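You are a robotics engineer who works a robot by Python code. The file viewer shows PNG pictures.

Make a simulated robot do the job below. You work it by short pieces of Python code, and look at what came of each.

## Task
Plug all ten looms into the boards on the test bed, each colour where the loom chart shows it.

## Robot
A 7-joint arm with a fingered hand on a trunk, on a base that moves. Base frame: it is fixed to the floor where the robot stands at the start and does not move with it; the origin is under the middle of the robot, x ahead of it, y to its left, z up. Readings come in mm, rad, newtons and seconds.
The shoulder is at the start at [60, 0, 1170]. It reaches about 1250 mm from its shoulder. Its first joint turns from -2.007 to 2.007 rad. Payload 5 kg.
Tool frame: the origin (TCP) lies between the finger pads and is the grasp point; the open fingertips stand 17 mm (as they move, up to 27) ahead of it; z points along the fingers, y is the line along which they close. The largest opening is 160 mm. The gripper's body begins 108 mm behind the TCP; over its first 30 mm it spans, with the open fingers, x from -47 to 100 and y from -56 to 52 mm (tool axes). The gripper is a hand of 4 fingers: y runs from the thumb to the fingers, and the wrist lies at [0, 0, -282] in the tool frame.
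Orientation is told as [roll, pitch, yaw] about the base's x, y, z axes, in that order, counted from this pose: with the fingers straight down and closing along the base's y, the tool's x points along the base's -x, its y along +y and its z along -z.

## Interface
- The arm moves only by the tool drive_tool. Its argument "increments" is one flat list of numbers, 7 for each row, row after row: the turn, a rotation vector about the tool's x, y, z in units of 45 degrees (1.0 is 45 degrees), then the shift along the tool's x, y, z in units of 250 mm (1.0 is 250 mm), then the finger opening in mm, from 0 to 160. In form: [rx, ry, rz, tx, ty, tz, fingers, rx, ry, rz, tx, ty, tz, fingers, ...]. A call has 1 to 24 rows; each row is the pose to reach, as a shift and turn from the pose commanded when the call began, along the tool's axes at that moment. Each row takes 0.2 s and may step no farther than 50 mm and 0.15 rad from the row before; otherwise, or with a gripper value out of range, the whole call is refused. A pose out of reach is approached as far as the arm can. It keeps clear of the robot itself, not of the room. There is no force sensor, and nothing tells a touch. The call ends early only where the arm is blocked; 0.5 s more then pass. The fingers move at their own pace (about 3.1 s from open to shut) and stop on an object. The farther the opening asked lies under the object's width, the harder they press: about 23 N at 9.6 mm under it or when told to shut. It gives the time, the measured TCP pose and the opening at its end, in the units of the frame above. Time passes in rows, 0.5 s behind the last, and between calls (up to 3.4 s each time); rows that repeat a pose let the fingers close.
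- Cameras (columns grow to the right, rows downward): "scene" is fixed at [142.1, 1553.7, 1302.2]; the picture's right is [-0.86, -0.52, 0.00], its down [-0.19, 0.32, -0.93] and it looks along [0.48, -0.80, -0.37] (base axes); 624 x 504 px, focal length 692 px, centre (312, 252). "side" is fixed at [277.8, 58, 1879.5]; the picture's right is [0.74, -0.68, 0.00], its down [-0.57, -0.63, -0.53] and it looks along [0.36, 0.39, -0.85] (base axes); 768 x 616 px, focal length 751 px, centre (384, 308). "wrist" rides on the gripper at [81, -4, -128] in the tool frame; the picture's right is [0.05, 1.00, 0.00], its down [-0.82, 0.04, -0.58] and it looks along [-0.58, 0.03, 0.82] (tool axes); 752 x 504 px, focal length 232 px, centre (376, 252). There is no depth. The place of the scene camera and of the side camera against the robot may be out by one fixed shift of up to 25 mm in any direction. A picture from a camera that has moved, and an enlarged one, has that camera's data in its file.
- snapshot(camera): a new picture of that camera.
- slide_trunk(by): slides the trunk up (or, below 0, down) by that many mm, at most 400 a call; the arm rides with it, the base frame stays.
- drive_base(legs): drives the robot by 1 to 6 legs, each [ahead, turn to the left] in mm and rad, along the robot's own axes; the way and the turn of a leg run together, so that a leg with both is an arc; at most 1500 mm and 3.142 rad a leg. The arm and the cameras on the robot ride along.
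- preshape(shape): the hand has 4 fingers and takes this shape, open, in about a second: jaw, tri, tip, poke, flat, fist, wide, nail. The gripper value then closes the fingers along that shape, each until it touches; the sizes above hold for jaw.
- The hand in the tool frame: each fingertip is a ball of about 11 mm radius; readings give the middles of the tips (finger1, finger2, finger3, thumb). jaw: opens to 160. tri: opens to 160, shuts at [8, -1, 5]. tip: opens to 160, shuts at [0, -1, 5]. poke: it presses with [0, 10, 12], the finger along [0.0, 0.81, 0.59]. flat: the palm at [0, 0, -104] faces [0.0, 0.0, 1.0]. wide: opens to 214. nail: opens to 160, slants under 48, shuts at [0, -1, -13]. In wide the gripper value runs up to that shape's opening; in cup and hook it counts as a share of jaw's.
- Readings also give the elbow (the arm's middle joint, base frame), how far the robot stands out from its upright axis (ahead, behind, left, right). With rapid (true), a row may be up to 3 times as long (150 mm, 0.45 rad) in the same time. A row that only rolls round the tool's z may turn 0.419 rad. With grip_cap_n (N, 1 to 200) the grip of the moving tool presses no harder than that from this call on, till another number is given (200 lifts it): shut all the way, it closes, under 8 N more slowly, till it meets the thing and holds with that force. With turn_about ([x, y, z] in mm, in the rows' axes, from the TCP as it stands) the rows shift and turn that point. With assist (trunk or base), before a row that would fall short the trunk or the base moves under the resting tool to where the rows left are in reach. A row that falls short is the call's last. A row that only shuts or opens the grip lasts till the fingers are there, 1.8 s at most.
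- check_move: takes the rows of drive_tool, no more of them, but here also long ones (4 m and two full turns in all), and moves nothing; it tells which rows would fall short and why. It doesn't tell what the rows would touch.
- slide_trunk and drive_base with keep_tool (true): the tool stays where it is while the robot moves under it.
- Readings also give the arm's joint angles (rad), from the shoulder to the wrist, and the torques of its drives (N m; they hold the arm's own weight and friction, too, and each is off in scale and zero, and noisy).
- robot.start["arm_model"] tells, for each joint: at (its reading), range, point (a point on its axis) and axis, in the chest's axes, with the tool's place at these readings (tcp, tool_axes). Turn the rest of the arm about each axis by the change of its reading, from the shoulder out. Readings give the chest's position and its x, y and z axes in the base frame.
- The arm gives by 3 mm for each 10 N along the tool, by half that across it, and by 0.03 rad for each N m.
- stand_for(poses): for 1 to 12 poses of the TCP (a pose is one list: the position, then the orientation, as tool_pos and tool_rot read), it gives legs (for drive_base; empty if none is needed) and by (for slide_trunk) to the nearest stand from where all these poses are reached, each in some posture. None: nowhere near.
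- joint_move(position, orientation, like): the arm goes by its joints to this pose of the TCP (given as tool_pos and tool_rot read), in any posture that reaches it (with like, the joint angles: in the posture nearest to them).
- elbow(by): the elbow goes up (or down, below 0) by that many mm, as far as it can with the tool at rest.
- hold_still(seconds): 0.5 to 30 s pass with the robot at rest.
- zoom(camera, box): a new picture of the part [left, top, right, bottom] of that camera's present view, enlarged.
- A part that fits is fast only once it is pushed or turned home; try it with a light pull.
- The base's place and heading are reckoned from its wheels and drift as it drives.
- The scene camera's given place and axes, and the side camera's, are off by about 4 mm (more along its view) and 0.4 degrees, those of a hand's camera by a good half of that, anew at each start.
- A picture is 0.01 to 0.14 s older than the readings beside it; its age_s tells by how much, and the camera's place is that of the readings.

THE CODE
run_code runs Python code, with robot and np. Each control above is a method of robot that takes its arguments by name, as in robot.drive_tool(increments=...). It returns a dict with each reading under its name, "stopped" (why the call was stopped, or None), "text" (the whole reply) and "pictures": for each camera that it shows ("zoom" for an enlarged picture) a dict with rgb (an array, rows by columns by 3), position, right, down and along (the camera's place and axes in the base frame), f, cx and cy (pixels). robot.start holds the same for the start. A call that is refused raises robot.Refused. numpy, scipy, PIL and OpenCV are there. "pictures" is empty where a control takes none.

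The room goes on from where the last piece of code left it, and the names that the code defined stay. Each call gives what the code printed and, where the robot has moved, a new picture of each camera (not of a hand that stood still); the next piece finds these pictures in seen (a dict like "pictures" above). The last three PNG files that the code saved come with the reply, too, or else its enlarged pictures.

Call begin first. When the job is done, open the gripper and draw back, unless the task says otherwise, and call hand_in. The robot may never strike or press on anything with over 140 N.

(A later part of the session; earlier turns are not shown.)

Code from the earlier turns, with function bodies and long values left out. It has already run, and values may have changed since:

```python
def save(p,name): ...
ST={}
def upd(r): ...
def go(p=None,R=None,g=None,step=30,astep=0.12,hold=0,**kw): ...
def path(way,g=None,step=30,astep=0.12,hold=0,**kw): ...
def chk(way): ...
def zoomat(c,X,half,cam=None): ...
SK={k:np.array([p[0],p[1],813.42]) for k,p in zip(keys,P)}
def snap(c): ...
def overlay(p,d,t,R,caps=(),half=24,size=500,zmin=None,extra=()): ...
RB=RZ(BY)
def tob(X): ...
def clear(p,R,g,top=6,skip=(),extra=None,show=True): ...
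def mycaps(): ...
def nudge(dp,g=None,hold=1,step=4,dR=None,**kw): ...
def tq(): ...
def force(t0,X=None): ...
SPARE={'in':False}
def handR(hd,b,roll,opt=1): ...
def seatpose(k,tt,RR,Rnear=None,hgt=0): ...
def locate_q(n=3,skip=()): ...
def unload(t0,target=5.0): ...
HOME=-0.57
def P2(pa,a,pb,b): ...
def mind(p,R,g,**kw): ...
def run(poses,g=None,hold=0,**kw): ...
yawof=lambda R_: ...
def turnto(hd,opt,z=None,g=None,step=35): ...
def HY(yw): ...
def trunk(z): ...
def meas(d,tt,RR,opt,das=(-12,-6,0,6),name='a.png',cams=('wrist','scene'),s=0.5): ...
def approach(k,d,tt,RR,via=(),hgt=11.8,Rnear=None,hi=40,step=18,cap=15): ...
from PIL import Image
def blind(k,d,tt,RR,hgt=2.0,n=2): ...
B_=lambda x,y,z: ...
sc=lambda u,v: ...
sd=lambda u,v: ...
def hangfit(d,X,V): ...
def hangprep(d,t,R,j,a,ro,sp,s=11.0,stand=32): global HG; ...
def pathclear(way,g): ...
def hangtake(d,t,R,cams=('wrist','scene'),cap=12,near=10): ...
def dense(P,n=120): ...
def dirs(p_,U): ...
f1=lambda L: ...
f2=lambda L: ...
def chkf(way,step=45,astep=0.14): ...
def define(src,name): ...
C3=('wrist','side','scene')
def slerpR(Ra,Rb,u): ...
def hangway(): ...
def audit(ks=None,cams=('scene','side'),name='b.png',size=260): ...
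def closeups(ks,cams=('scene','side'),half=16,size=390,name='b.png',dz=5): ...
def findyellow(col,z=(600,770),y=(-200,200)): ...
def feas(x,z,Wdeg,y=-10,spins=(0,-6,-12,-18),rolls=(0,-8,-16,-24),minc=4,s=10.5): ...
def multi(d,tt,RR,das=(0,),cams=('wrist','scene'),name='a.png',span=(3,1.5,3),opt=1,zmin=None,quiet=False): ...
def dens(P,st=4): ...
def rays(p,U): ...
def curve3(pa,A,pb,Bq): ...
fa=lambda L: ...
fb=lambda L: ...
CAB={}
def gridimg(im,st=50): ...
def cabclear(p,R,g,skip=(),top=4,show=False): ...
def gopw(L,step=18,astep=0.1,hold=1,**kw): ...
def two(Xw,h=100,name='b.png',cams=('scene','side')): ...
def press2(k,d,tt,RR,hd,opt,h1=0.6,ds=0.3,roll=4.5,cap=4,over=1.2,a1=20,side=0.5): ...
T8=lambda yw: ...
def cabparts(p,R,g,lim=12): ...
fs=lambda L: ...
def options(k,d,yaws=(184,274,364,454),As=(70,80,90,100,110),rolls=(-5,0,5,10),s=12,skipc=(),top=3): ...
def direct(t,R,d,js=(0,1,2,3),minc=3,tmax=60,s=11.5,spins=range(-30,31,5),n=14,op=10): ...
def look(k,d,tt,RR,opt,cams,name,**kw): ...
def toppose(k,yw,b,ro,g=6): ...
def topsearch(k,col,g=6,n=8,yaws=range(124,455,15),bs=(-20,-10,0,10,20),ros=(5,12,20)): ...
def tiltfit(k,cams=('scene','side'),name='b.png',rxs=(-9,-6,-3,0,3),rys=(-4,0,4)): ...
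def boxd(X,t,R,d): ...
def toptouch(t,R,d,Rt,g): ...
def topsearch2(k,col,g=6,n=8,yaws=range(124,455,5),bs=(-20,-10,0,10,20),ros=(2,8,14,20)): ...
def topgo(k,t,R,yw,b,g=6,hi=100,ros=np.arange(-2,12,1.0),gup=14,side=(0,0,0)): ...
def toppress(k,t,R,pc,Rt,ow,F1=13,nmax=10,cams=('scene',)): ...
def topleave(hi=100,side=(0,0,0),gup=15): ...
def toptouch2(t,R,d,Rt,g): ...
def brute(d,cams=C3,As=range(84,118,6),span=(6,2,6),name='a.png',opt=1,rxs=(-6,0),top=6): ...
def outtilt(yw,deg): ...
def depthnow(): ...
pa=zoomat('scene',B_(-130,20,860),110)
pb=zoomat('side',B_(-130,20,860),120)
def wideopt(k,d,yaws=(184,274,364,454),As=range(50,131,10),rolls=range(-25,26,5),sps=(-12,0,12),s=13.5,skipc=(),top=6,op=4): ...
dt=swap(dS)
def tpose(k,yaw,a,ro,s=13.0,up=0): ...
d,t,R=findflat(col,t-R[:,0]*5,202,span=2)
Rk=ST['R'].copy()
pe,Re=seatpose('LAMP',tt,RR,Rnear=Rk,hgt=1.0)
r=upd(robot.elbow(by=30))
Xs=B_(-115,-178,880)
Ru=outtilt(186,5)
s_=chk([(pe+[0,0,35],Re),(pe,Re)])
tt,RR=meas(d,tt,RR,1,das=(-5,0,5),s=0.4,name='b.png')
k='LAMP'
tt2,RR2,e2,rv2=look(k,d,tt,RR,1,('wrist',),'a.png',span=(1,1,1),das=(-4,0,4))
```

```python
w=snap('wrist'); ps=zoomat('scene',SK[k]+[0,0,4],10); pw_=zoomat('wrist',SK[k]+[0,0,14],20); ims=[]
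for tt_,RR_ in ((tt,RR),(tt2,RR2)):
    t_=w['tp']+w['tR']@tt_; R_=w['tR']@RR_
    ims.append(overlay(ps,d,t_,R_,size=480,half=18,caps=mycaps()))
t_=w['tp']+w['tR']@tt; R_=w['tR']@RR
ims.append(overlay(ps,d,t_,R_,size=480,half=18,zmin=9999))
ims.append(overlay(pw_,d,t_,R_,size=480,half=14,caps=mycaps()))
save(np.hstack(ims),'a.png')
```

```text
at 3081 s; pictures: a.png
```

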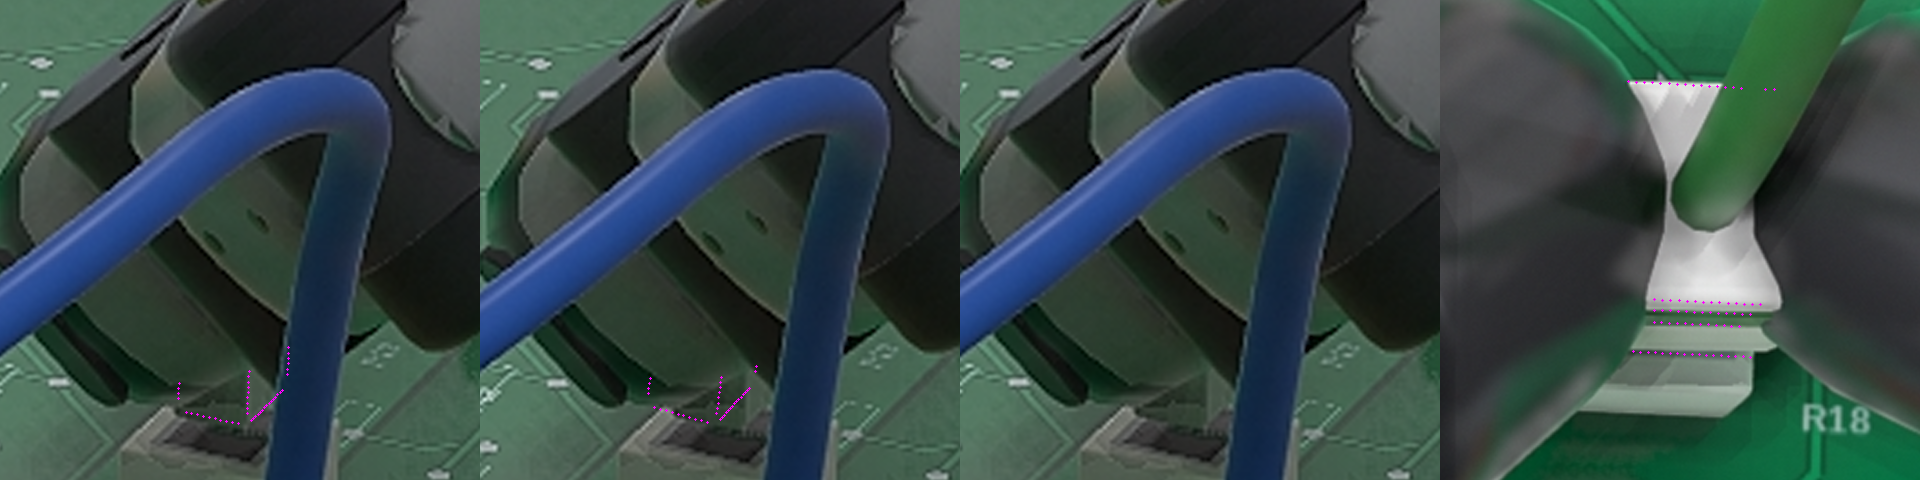

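```python
def holdpush(k,d,tt,RR,depth,fmax=12,cap=14,nmax=7,cam='scene'):
    def dep():
        locate_q(3,skip=(k,)); w=snap('wrist'); t_=w['tp']+w['tR']@tt; R_=w['tR']@RR; ST['plug']=(t_,R_)
        return (t_+R_[:,0]*d['l']-SK[k])@RB
    e=dep(); t0=tq(); ST['t0']=t0; P0=ST['p']+RB@[-e[0]*0.7,-e[1]*0.7,0]; Rr=ST['R']; h=e[2]; ims=[]
    run([(P0+RB@[x_,y_,-h-z_],Rr) for x_,y_,z_ in ((0,0,-0.8),(0,0.7,0.3),(0,-0.7,0.9),(0.5,0,1.5),(-0.5,0,2.1),(0,0,3.2))],hold=1,grip_cap_n=cap)
    for i in range(nmax):
        e=dep(); F=force(t0)@RB; print(e,F.round(0),ST['r']['grip_width'])
        ims.append(overlay(zoomat(cam,SK[k]+[0,0,4],10),d,*ST['plug'],size=320,half=18,caps=mycaps(),zmin=813.5))
        if e[2]<-depth or F[2]>fmax or (e[2]>-1.5 and F[2]>6): break
        nudge(RB@[-e[0]*0.25,-e[1]*0.25,-2.3],step=2,hold=1)
    save(np.hstack(ims[-6:]),'a.png'); return e
e=holdpush(k,d,tt,RR,depth=7.0,fmax=11)
```

```text
[-0.21  0.11 -2.31] [ 0. -0.  4.] 5.8
[-0.59 -0.04 -3.05] [-1. -0.  7.] 6.0
[-0.4   0.19 -6.94] [-0.  0.  6.] 6.1
[ 0.15  0.29 -8.94] [ 0. -1.  6.] 6.5
at 3085 s; pictures: scene, wrist, side, a.png
```

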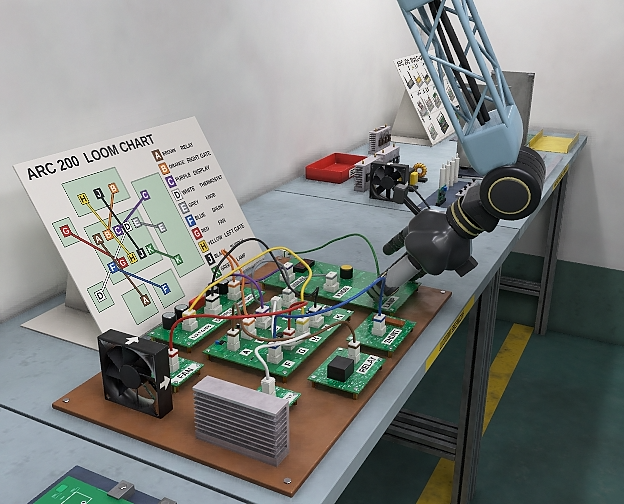

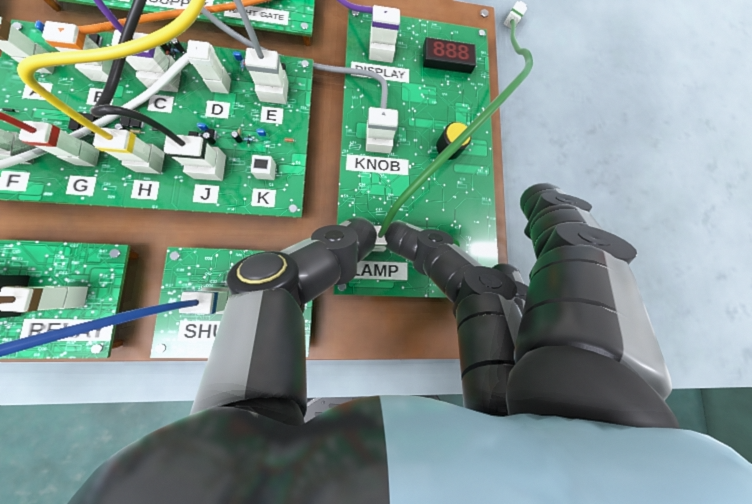

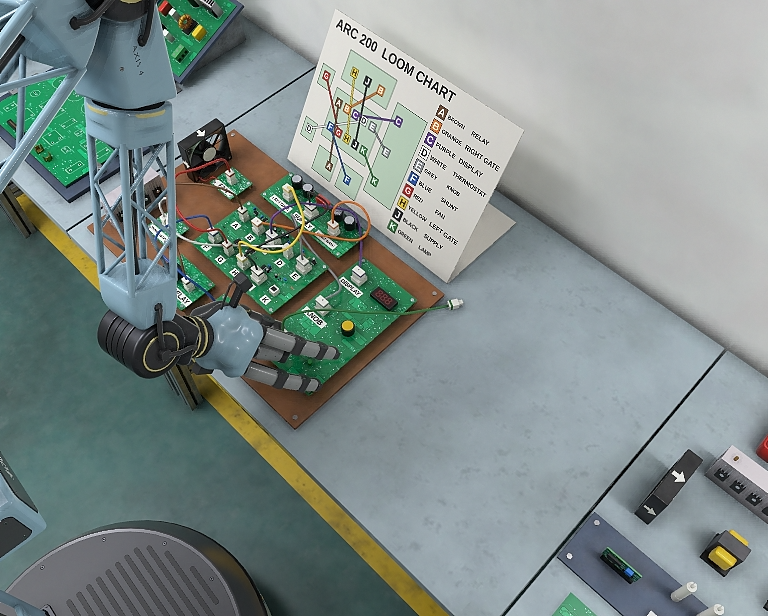

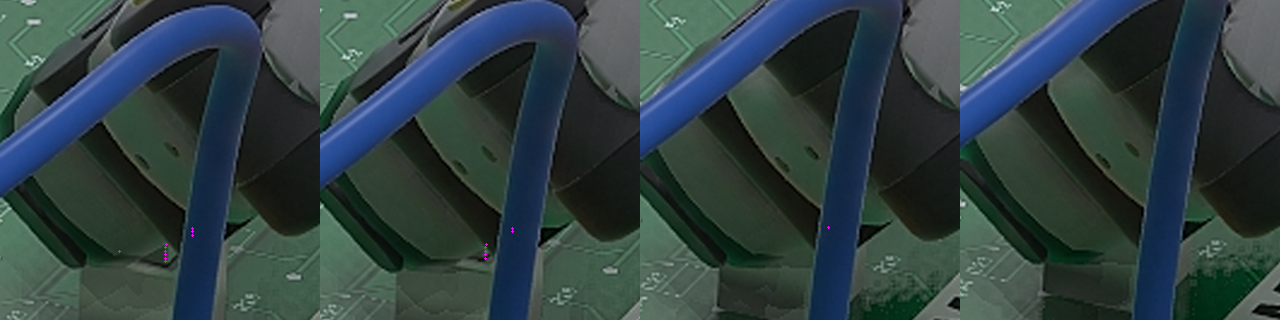

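```python
print('unload',unload(ST['t0'],target=2).round(0))
nudge([0,0,0],g=d['W']+8,hold=3,grip_cap_n=200); SPARE['in']=False; P0=ST['p'].copy(); Rr=ST['R']
wy=[(P0+RB@np.array(w_,float),Rr) for w_ in ((-4,0,5),(-20,0,20),(-40,0,45))]
s_=chk(wy); print(s_[:200],pathclear(wy,21)); assert s_.startswith('every')
path(wy[:1],step=3); path(wy[1:],step=8,hold=2)
o=audit(['LAMP'],('side','scene'))
```

```text
unload [-0. -0. -1.]
every row is in reach
fingertips at the last pose, as now bent (base frame): [[551.0, 509.0, 916.0], [538.0, 608.0, 872.0], [508.0, 503.0, 875.0], [535.0, 653.0, 870.0]] (11.2, 'sLAMP', 'ttip')
LAMP     None    [-0.18  0.06 -0.27] [-0.4  0.3  1.9] [0.77, 0.55]
at 3091 s; pictures: scene, wrist, side, b.png
```

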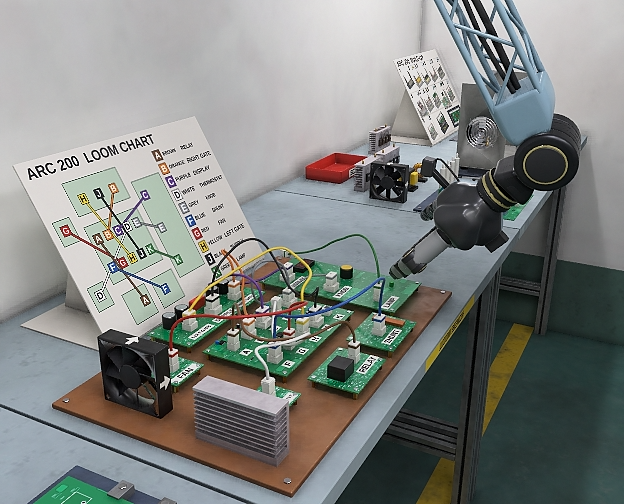

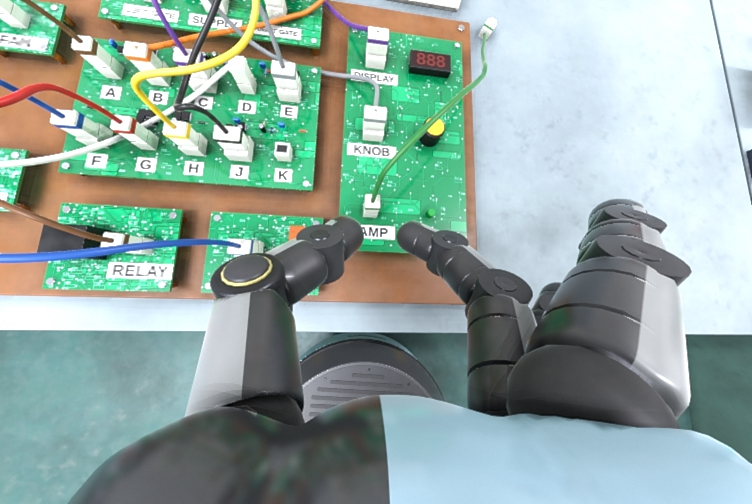

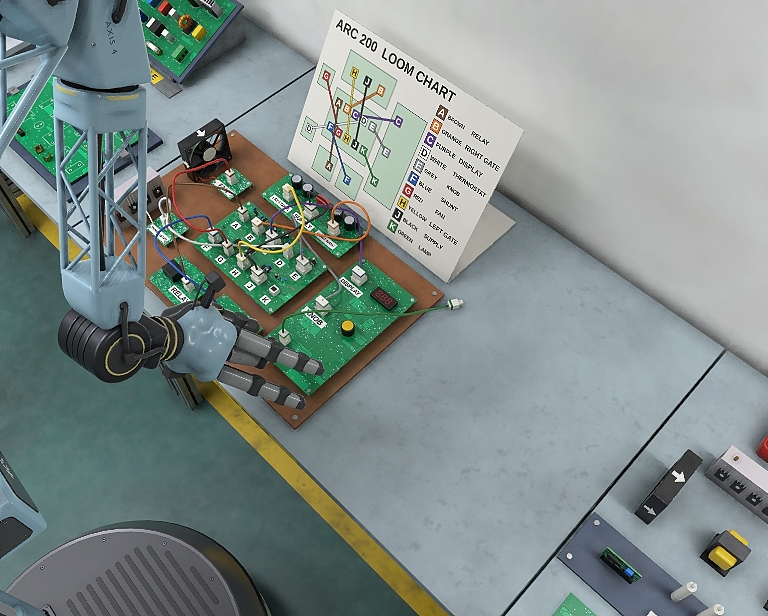

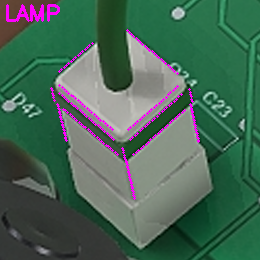

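```python
wy=[(B_(-185,-200,940),outtilt(186,20)),(B_(-150,-230,985),HY(186))]
s_=chk(wy); print(s_[:100],pathclear(wy,21)); assert s_.startswith('every')
path(wy,step=25,astep=0.12); print(ST['q'])
trunk(1100); trunk(980)
pa=zoomat('scene',B_(0,-230,850),130); pb=zoomat('side',B_(0,-230,850),150)
turnto(440,1); print(ST['q'])
pb=zoomat('side',B_(0,-230,850),150)
save(np.hstack([gridimg(pa['rgb']),gridimg(pb['rgb'])[:504]]),'b.png')
```

```text
would fall short: row 1 (row 1: joint 4 at its end (1 is at the shoulder); short by 53.0 mm and 0.27 (62.4, 'dispb', 'tnail')
Traceback (most recent call last):
  File "code570", line 2, in <module>
    s_=chk(wy); print(s_[:100],pathclear(wy,21)); assert s_.startswith('every')
                                                         ~~~~~~~~~~~~~^^^^^^^^^
AssertionError
at 3091 s; pictures: scene, wrist, side
```

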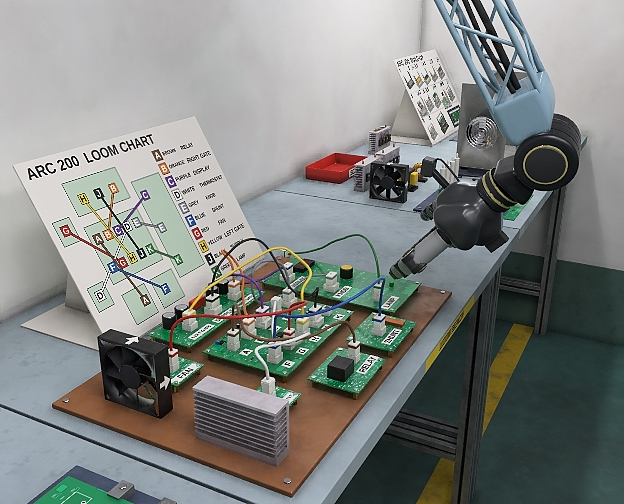

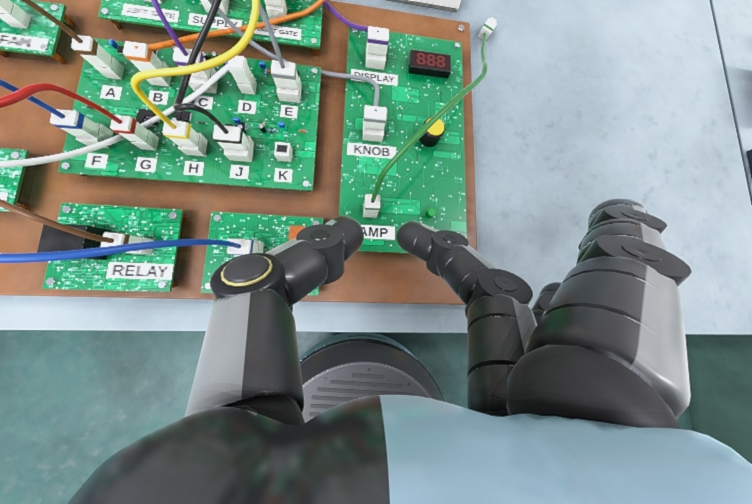

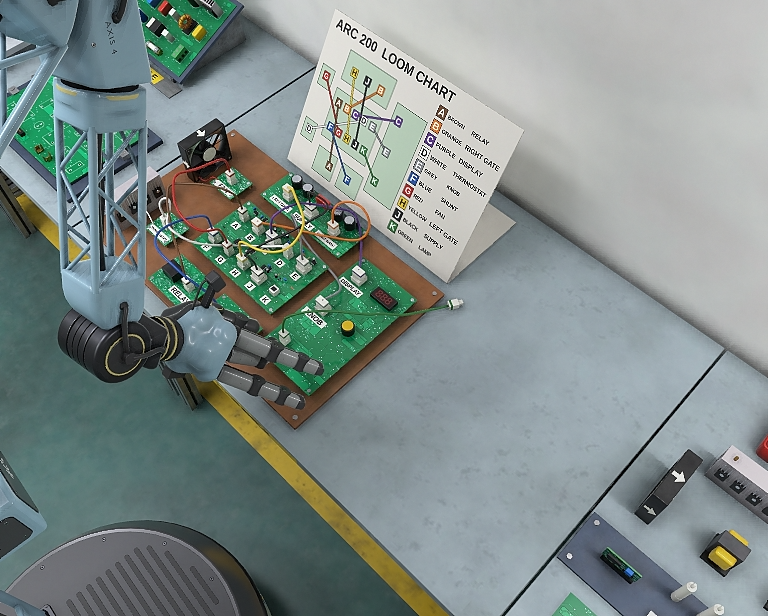

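```python
wy=[(B_(-158,-170,895),outtilt(186,22)),(B_(-150,-175,935),outtilt(186,6)),(B_(-130,-190,975),HY(186))]
s_=chk(wy); print(s_[:100],pathclear(wy,21)); assert s_.startswith('every')
path(wy,step=25,astep=0.12); print(ST['q'])
trunk(1100); trunk(980)
pa=zoomat('scene',B_(0,-230,850),130)
turnto(440,1); print(ST['q'])
pb=zoomat('side',B_(0,-230,850),150)
save(np.hstack([gridimg(pa['rgb']),gridimg(pb['rgb'])[:504]]),'b.png')
```

```text
every row is in reach
fingertips at the last pose, as now bent (base frame): [[608.0, 487.0, 996.0], (56.5, 'dispb', 'tnail')
[-0.17  0.67 -0.05  2.24 -0.04  0.23  1.63]
trunk None 1100.8 [-0.15  0.23 -0.02  2.19 -0.05  0.72  1.63]
trunk None 981.3 [-0.16  0.08 -0.04  2.07 -0.04  0.99  1.61]
[ 0.08  0.1   0.18  2.05 -0.01  1.03 -2.87]
at 3107 s; pictures: scene, wrist, side, b.png
```

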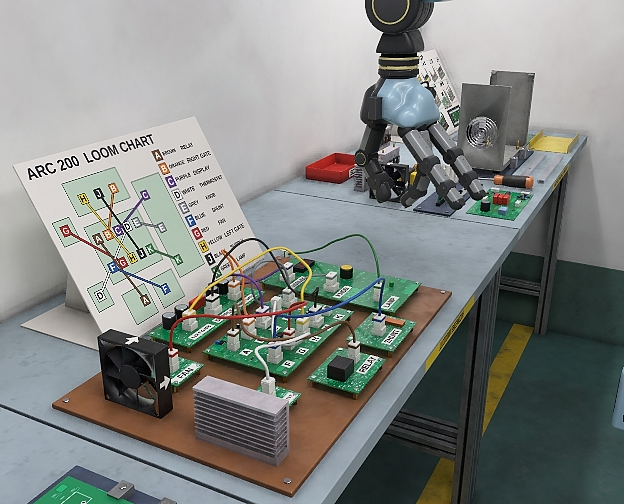

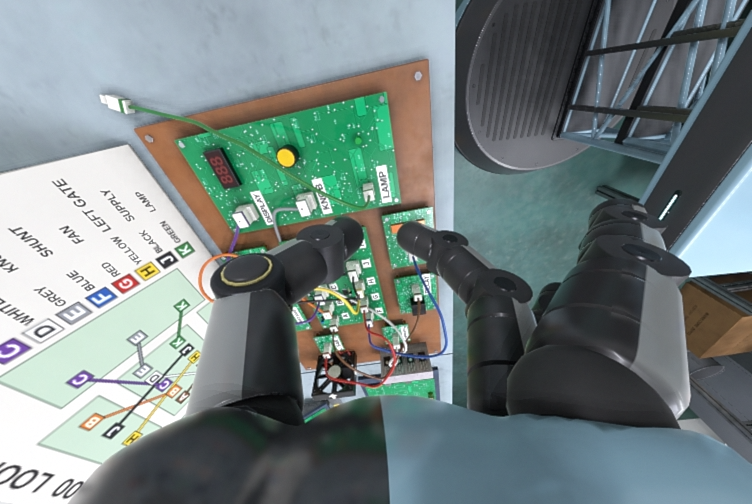

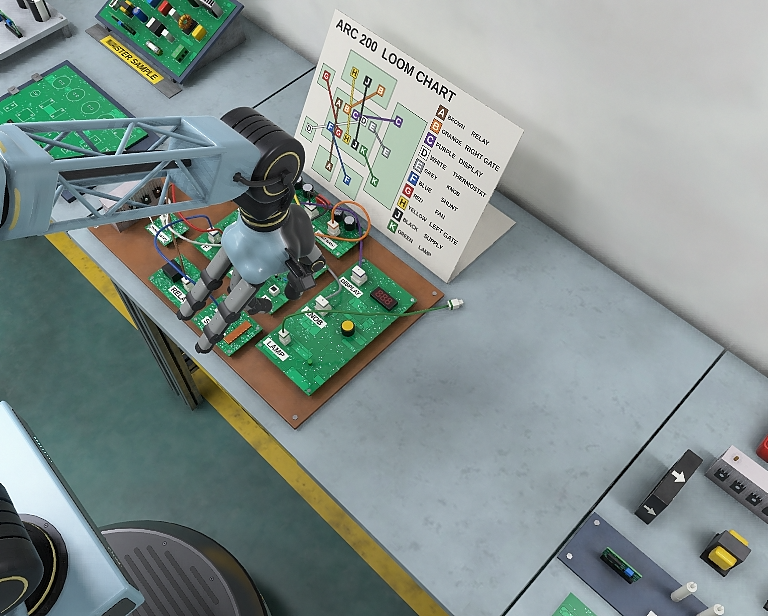

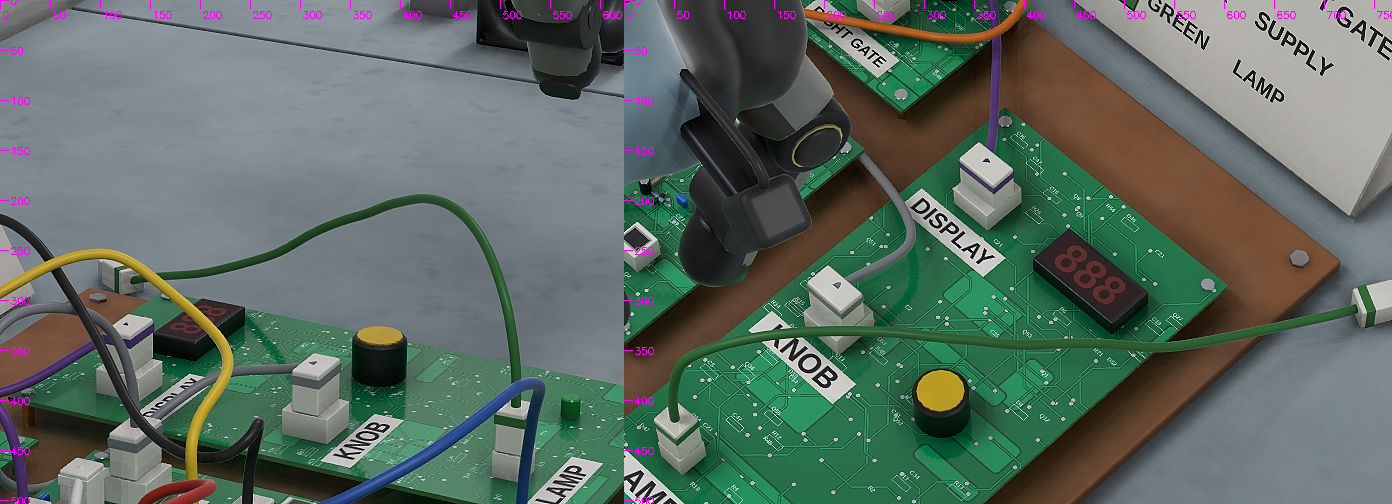

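```python
A_=np.array([(515,403),(513,350),(503,290),(482,235),(455,207),(425,198),(385,203),(330,222),(280,250),(220,270),(170,277),(137,280)],float)
B__=np.array([(674,418),(676,380),(690,356),(730,342),(790,333),(850,330),(930,336),(1010,343),(1100,346),(1180,344),(1260,330),(1352,311)],float)-[624,0]
CAB['green']=curve3(pa,A_,pb,B__); print([tuple(int(v) for v in tob(x[:3]))+(round(float(x[3]),1),) for x in CAB['green'][::8]])
p_,R_,Q=tpose('LAMP',454,53,7,s=12.8); SPARE['in']=False; g_=20
wy=[(p_+RB@np.array(o,float),R_) for o in ((0,42,110),(0,36,45),(0,22,18),(0,9,6),(0,0,0))]
for pp,Rr in wy: print(tob(pp),mind(pp,Rr,g_,skip=('sLAMP',)),cabclear(pp,Rr,g_)[:3])
SPARE['in']=True; print(cabparts(p_,R_,7,lim=15),mind(p_,R_,7,skip=('sLAMP',))); SPARE['in']=False
print(chk(wy)[:300])
```

```text
[(-118, -164, 833, 0.6), (-115, -166, 857, 0.3), (-106, -174, 877, 0.2), (-91, -190, 887, 0.3), (-73, -206, 889, 0.3), (-55, -221, 885, 0.3), (-38, -235, 877, 0.2), (-20, -248, 867, 0.2), (-1, -258, 856, 0.2), (16, -267, 844, 0.1), (35, -273, 830, 0.2), (54, -280, 818, 0.2), (75, -286, 807, 0.3), (96, -293, 798, 0.3), (117, -301, 790, 0.3)]
[-118.05 -119.94  939.58] (106.6, 'pKNOB', 'tnail') [(58.6, 'green', 'tnail', (-100, -179, 881)), (63.0, 'blue', 'spp-30', (-184, -12, 913)), (74.2, 'yellow', 'tprox', (-9, -81, 890))]
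[-118.05 -125.94  874.58] (50.0, 'dispb', 'tnail') [(14.5, 'blue', 'spp-30', (-177, -34, 899)), (23.2, 'yellow', 'tprox', (-28, -76, 883)), (26.4, 'green', 'tnail', (-113, -167, 862))]
[-118.05 -139.94  847.58] (22.8, 'dispb', 'tnail') [(7.8, 'blue', 'spp-30', (-173, -43, 888)), (15.3, 'green', 'ttip', (-117, -164, 842)), (21.8, 'yellow', 'tprox', (-30, -74, 882))]
[-118.05 -152.94  835.58] (10.8, 'dispb', 'tnail') [(9.4, 'green', 'ttip', (-118, -164, 833)), (12.1, 'blue', 'spp-30', (-169, -51, 876)), (12.5, 'yellow', 'palm-25', (-54, -48, 881))]
[-118.05 -161.94  829.58] (4.8, 'dispb', 'tnail') [(9.1, 'green', 'ftip', (-118, -164, 833)), (9.8, 'yellow', 'palm-25', (-51, -53, 880)), (17.5, 'blue', 'spp-30', (-168, -52, 873))]
[(3.5, 'green', 'ftip', (-118, -164, 833)), (4.2, 'green', 'ttip', (-118, -164, 833)), (9.8, 'yellow', 'palm-25', (-51, -53, 880))] (5.7, 'dispb', 'tnail')
every row is in reach
fingertips at the last pose, as now bent (base frame): [[456.0, 627.0, 878.0], [554.0, 633.0, 828.0], [453.0, 675.0, 841.0], [598.0, 633.0, 823.0]]
at 3107 s; pictures: scene, wrist, side
```

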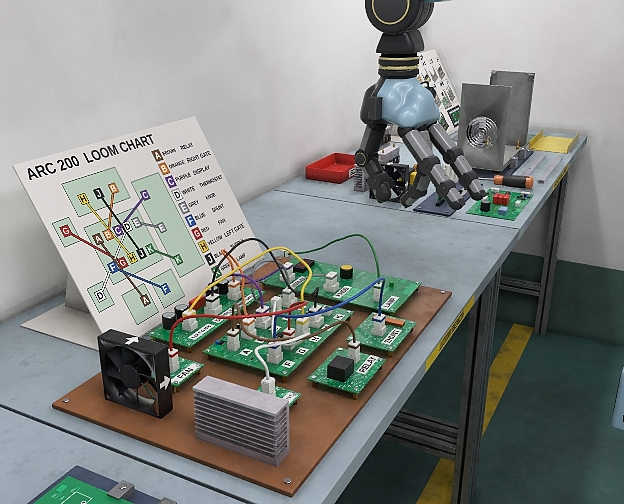

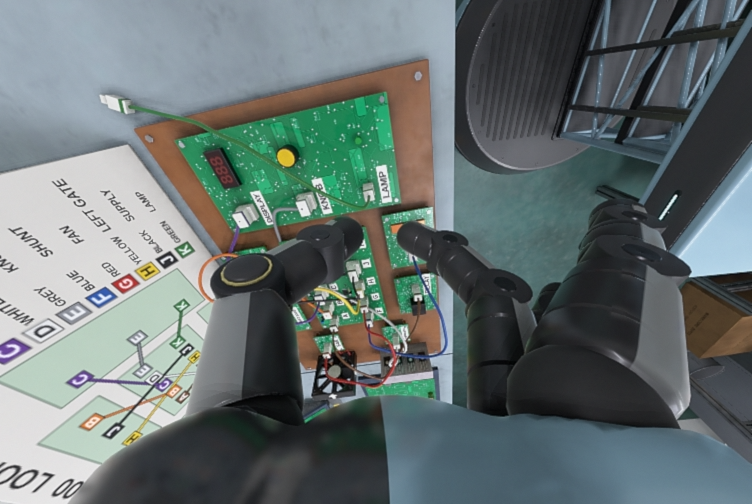

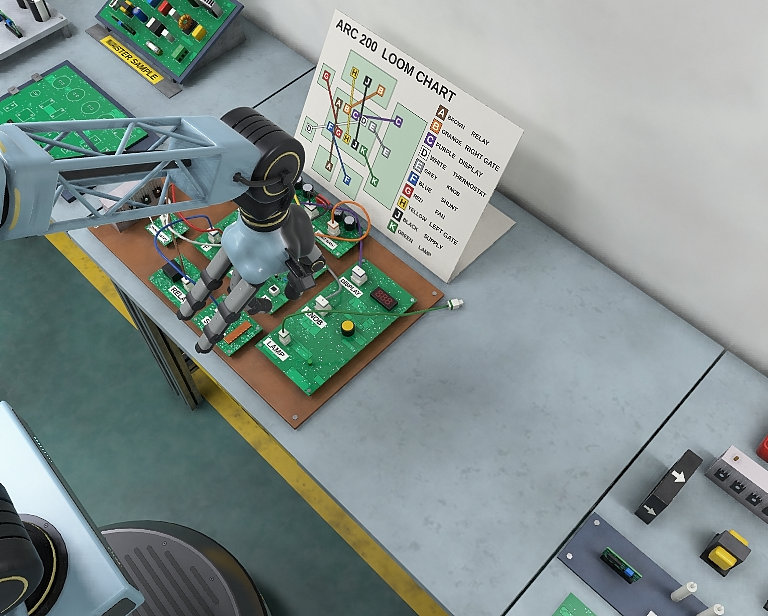

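```python
wy=[(p_+RB@np.array(o,float),R_) for o in ((0,34,110),(0,30,48),(0,18,18))]
path(wy[:1],g=g_,step=25,astep=0.12); path(wy[1:],step=12,hold=2); print(ST['q'])
fx=locate_q(3,skip=('LAMP',)); w=snap('wrist'); ow=w['tp']-ST['p']; print(fx,ow)
path([(p_+RB@[0,8,6]-ow,R_),(p_-ow,R_)],step=4,hold=2)
fx=locate_q(3,skip=('LAMP',)); w=snap('wrist'); print(fx,(p_-w['tp'])@RB)
tL=SK['LAMP']+[0,0,HOME]
save(np.hstack([overlay(zoomat(c_,tL+[0,0,8],26),dt,tL,Q,size=450,half=24,caps=mycaps(),zmin=813.5) for c_ in C3]),'a.png')
```

```text
[-0.28  0.51  0.23  1.96 -0.63  1.25 -2.27]
False [ 0.33 -0.28 -0.03]
False [ 0.86 -0.2  -1.94]
at 3113 s; pictures: scene, wrist, side, a.png
```

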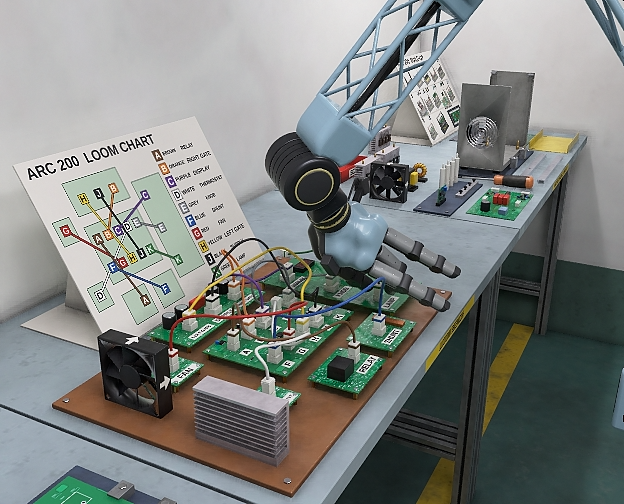

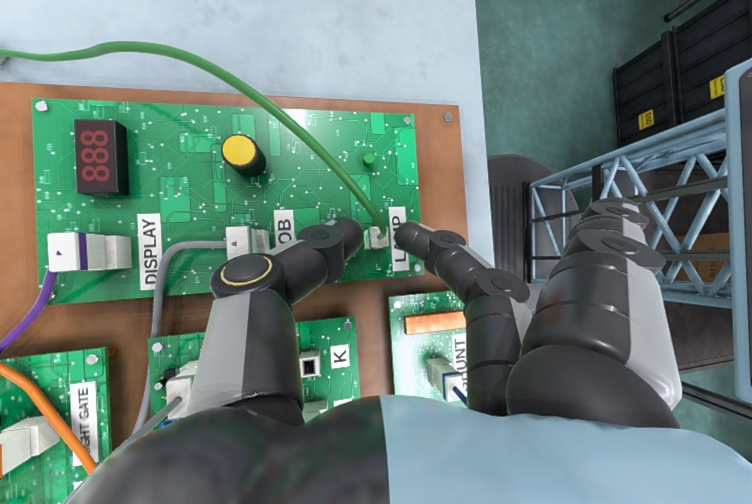

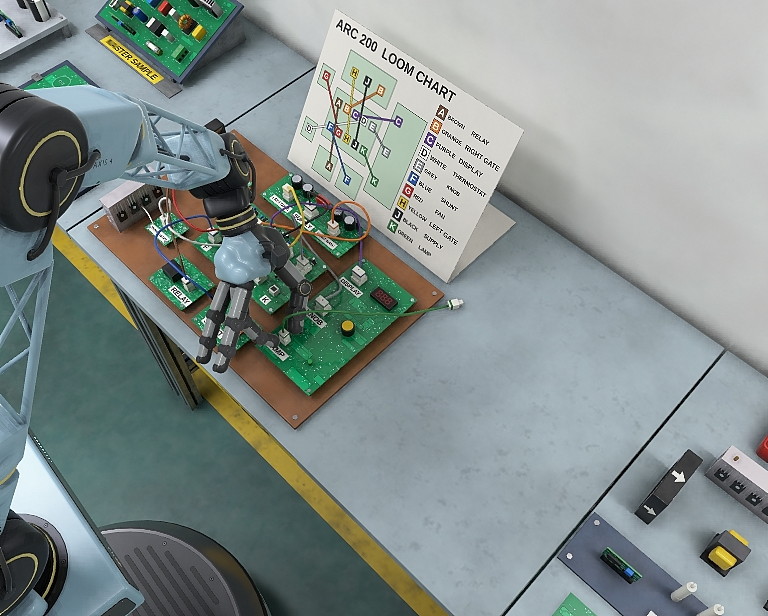

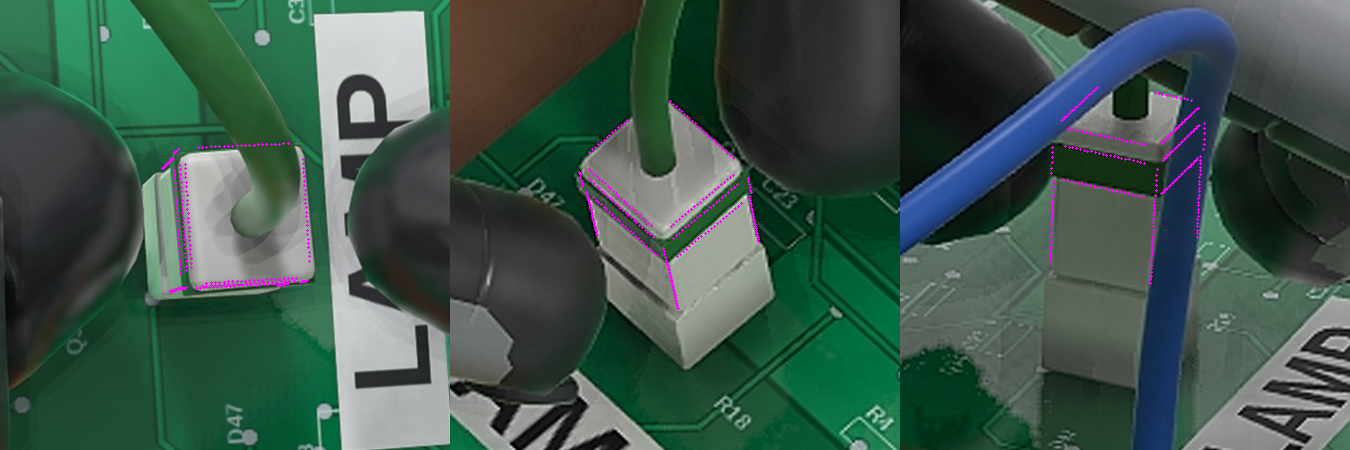

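```python
nudge(RB@[0.4,0,-1.6],step=2,hold=2); w=snap('wrist'); print((p_-w['tp'])@RB)
tt,RR=w['tR'].T@(tL-w['tp']),w['tR'].T@Q
nudge([0,0,0],g=0,hold=5,grip_cap_n=15); SPARE['in']=True; print('closed',ST['r']['grip_width'])
t0=tq(); nudge([0,0,6],step=1.5,hold=0); F=force(t0)[2]; nudge([0,0,10],step=2.5,hold=0); nudge(RB@[0,-8,24],step=8,hold=1); print('pull F',round(F),'g',ST['r']['grip_width'])
tt,RR=multi(dt,tt,RR,das=(-5,0,5),cams=C3,name='b.png',span=(3,1.5,2),opt=1)
```

```text
[-0.94 -0.41  1.27]
closed 8.3
pull F -6 g 7.3
bed [-118.4  -173.06  853.44] n [-0.05 -0.   -1.  ] [0.82, 0.96, 0.89] a=53.2 pinch [-10.65   1.     0.51] y [-0.09  0.99  0.1 ] g 7.3
at 3119 s; pictures: scene, wrist, side, b.png
```

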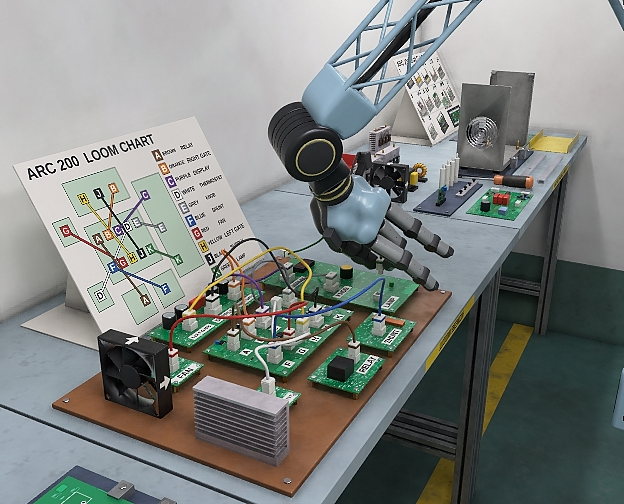

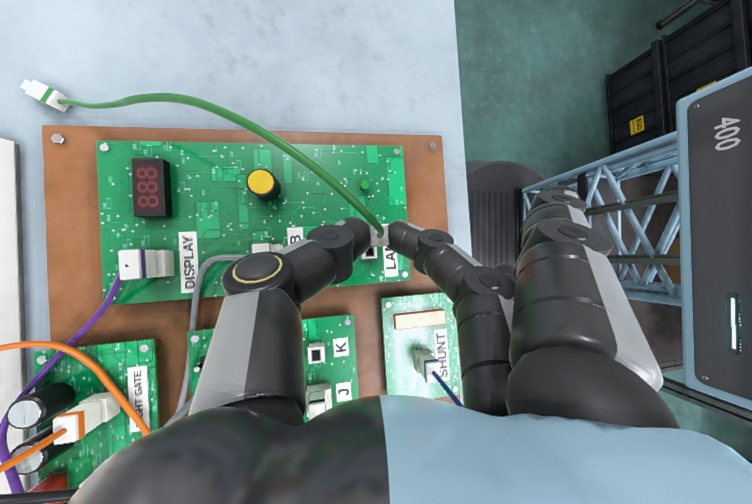

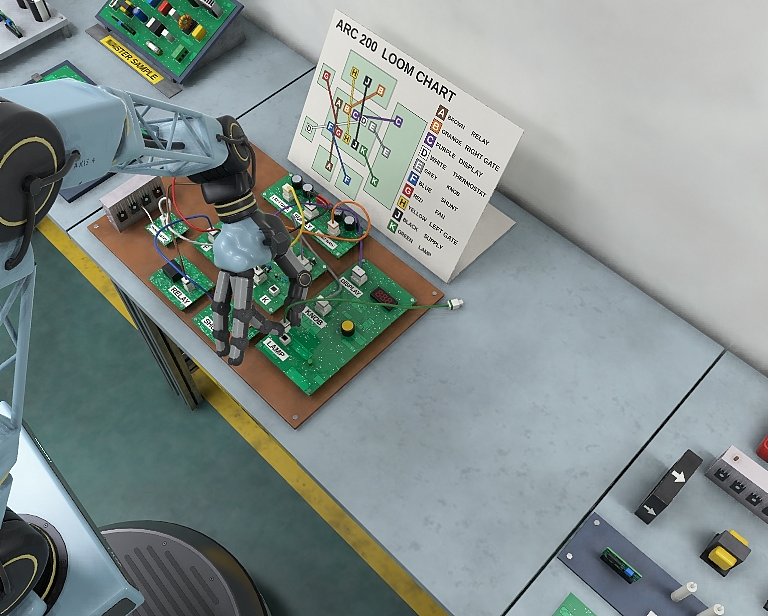

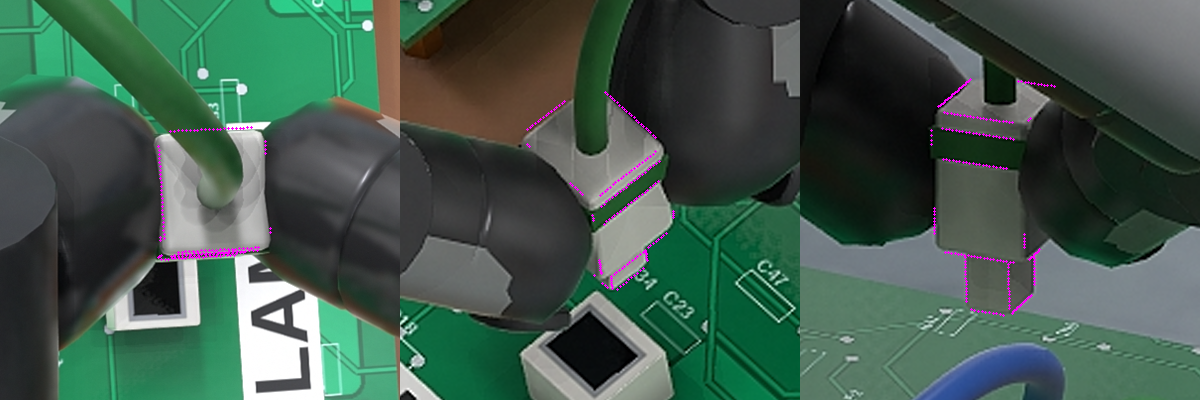

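```python
k='K'; CABg=CAB.pop('green')
Rn=tpose('K',274,53,7)[1]
pe,Re=seatpose('K',tt,RR,Rnear=Rn,hgt=HOME); print(yawof(Re),(Re[:,2]@RB).round(2),tob(pe))
for up in (0,4,10,20,40):
    for sp_,g_ in ((True,7.3),(False,17)):
        SPARE['in']=sp_; pp=pe+[0,0,up]
        print(up,sp_,clear(pp,Re,g_,skip=('sK',),show=False)[:3],cabparts(pp,Re,g_,lim=5))
SPARE['in']=True
```

```text
271.73305090020114 [ 0.13  0.59 -0.8 ] [-67.63 -83.41 827.48]
0 True [(2.2, 'mainb', 'sp-30'), (2.5, 'mainb', 'spn-30'), (4.3, 'mainb', 'tnail')] [(-1.2, 'grey', 'sp-30', (27, -116, 804)), (0.5, 'grey', 'sp30', (6, -72, 869)), (1.6, 'yellow', 'spp30', (-1, -81, 894)), (3.5, 'yellow', 'sp30', (1, -80, 895))]
0 False [(3.9, 'mainb', 'tnail'), (6.2, 'mid', 'fnail'), (8.3, 'mid', 'ftip')] []
4 True [(4.6, 'mainb', 'spn-30'), (6.0, 'mainb', 'sp-30'), (9.4, 'mid', 'fnail')] [(0.7, 'grey', 'sp30', (7, -71, 872)), (1.4, 'yellow', 'spp30', (1, -80, 895)), (1.9, 'yellow', 'sp30', (1, -80, 895)), (2.7, 'grey', 'sp-30', (27, -116, 804))]
4 False [(7.9, 'mainb', 'tnail'), (9.3, 'mid', 'fnail'), (11.6, 'mid', 'ftip')] []
10 True [(9.8, 'mainb', 'spn-30'), (11.8, 'mainb', 'sp-30'), (14.0, 'mid', 'fnail')] [(-0.1, 'yellow', 'sp30', (3, -79, 895)), (1.0, 'grey', 'sp30', (8, -70, 874)), (3.0, 'yellow', 'spp30', (1, -80, 895))]
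10 False [(13.9, 'mainb', 'tnail'), (14.1, 'mid', 'fnail'), (16.8, 'mid', 'ftip')] []
20 True [(18.5, 'pJ', 'tnail'), (19.5, 'mainb', 'spn-30'), (21.0, 'pJ', 'ttip')] [(-3.3, 'yellow', 'sp30', (8, -77, 897)), (1.7, 'black', 'sp30', (22, -63, 890)), (1.8, 'grey', 'sp30', (10, -66, 878))]
20 False [(20.9, 'pJ', 'tnail'), (22.0, 'pJ', 'ttip'), (22.9, 'mid', 'fnail')] [(-1.5, 'black', 'sp30', (46, -76, 900))]
40 True [(29.1, 'pE', 'sp-30'), (30.0, 'pJ', 'tnail'), (32.2, 'pJ', 'ttip')] [(-10.0, 'black', 'sp30', (26, -66, 892)), (-7.2, 'yellow', 'sp30', (20, -68, 896)), (4.4, 'grey', 'sp30', (16, -56, 883)), (4.4, 'yellow', 'fj', (-28, -76, 883))]
40 False [(31.3, 'pJ', 'tnail'), (32.8, 'pJ', 'ttip'), (38.6, 'pDISPLAY', 'sp-30')] [(-4.9, 'black', 'sp30', (55, -78, 902)), (2.1, 'black', 'spn30', (66, -76, 902)), (2.7, 'yellow', 'fj', (-26, -77, 884)), (4.5, 'yellow', 'fmid', (-26, -77, 884))]
at 3119 s; pictures: none, as the robot has not moved
```

```python
print((handR(274,37,9,1)[:,2]@RB).round(2),(Re[:,2]@RB).round(2))
for o in ((0,-50,85),(0,-36,58),(0,-22,36),(0,-9,19),(0,0,11)):
    pp=pe+RB@np.array(o,float); print(o,clear(pp,Re,7.3,skip=('sK',),show=False)[:2],cabparts(pp,Re,7.3,lim=6))
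wy=[(B_(-112,-205,945),handR(450,30,6,1)),(B_(-45,-255,1070),handR(440,20,4,1)),(B_(10,-280,1170),handR(430,15,3,1))]
s_=chk(wy); print(s_[:200]); assert s_.startswith('every')
path(wy,step=30,astep=0.12,hold=3); print(ST['r']['grip_width'],ST['q'])
```

```text
[ 0.12  0.6  -0.79] [ 0.13  0.59 -0.8 ]
(0, -50, 85) [(56.5, 'pDISPLAY', 'spn-30'), (70.7, 'pKNOB', 'fnail')] []
(0, -36, 58) [(30.8, 'pDISPLAY', 'spn-30'), (47.9, 'sDISPLAY', 'spn-30')] []
(0, -22, 36) [(22.3, 'pDISPLAY', 'sp-30'), (22.5, 'pDISPLAY', 'spn-30')] []
(0, -9, 19) [(21.6, 'mainb', 'spn-30'), (23.2, 'mainb', 'sp-30')] [(4.3, 'yellow', 'sp30', (6, -78, 896))]
(0, 0, 11) [(10.8, 'mainb', 'spn-30'), (12.8, 'mainb', 'sp-30')] [(-0.5, 'yellow', 'sp30', (3, -79, 895)), (1.0, 'grey', 'sp30', (8, -70, 874)), (3.4, 'yellow', 'spp30', (1, -80, 895))]
every row is in reach
fingertips at the last pose, as now bent (base frame): [[608.0, 533.0, 1182.0], [701.0, 529.0, 1165.0], [632.0, 586.0, 1164.0], [728.0, 519.0, 1165.0]]
7.4 [ 0.06  0.36  0.17  1.29 -0.28  1.66 -2.71]
at 3123 s; pictures: scene, wrist, side
```

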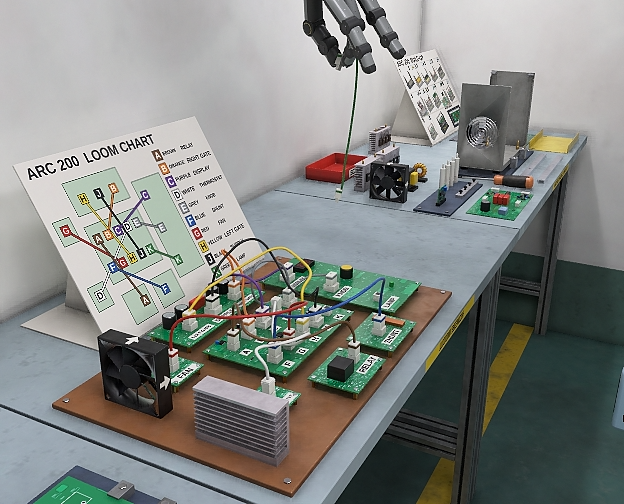

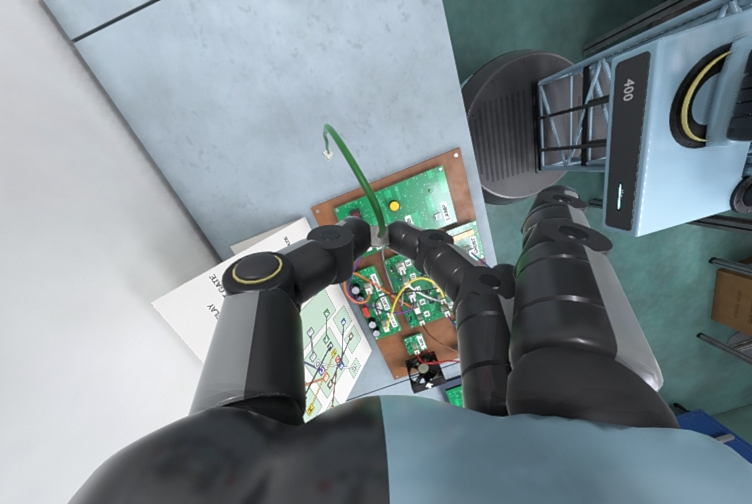

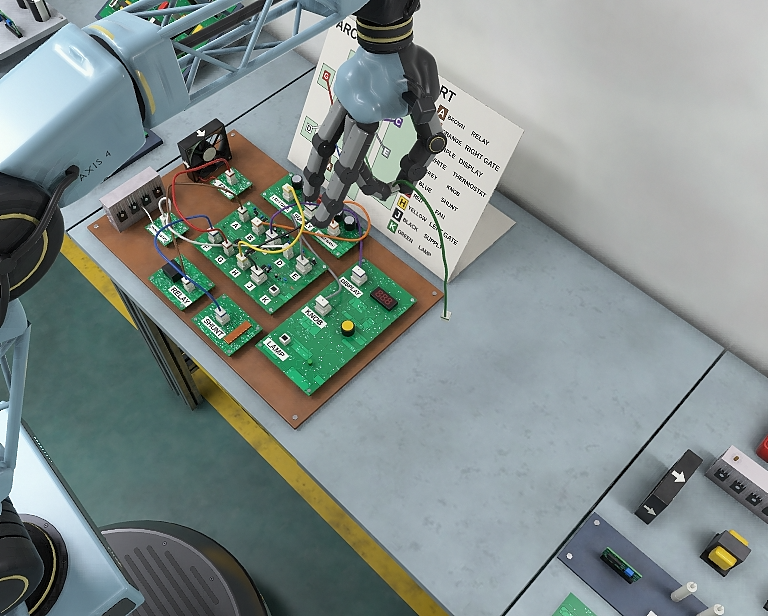

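```python
print(tob(P2(snap('scene'),(339,194),snap('side'),(446,316))),tob(ST['p']))
wy=[(B_(-110,-230,1165),handR(385,15,3,1)),(B_(-215,-125,1140),handR(345,15,3,1))]
s_=chk(wy); print(s_[:200]); assert s_.startswith('every')
path(wy,step=24,astep=0.12,hold=3); print(ST['r']['grip_width'],ST['q'])
upd(robot.hold_still(seconds=1.5))
wy=[(B_(-218,-122,1010),handR(345,15,3,1))]
s_=chk(wy); print(s_[:200]); assert s_.startswith('every')
path(wy,step=22,astep=0.12,hold=1); print(ST['r']['grip_width'],ST['q'])
```

```text
[  47.21 -359.02  906.97] [  11.4 -278.9 1171.5]
every row is in reach
fingertips at the last pose, as now bent (base frame): [[474.0, 771.0, 1149.0], [479.0, 677.0, 1133.0], [528.0, 749.0, 1131.0], [472.0, 649.0, 1134.0]]
7.5 [-0.04 -0.05  0.12  1.87  0.15  1.54 -1.2 ]
every row is in reach
fingertips at the last pose, as now bent (base frame): [[471.0, 775.0, 1022.0], [475.0, 682.0, 1005.0], [525.0, 753.0, 1004.0], [468.0, 653.0, 1007.0]]
7.4 [-0.05  0.02  0.12  2.09  0.15  1.25 -1.22]
at 3132 s; pictures: scene, wrist, side
```

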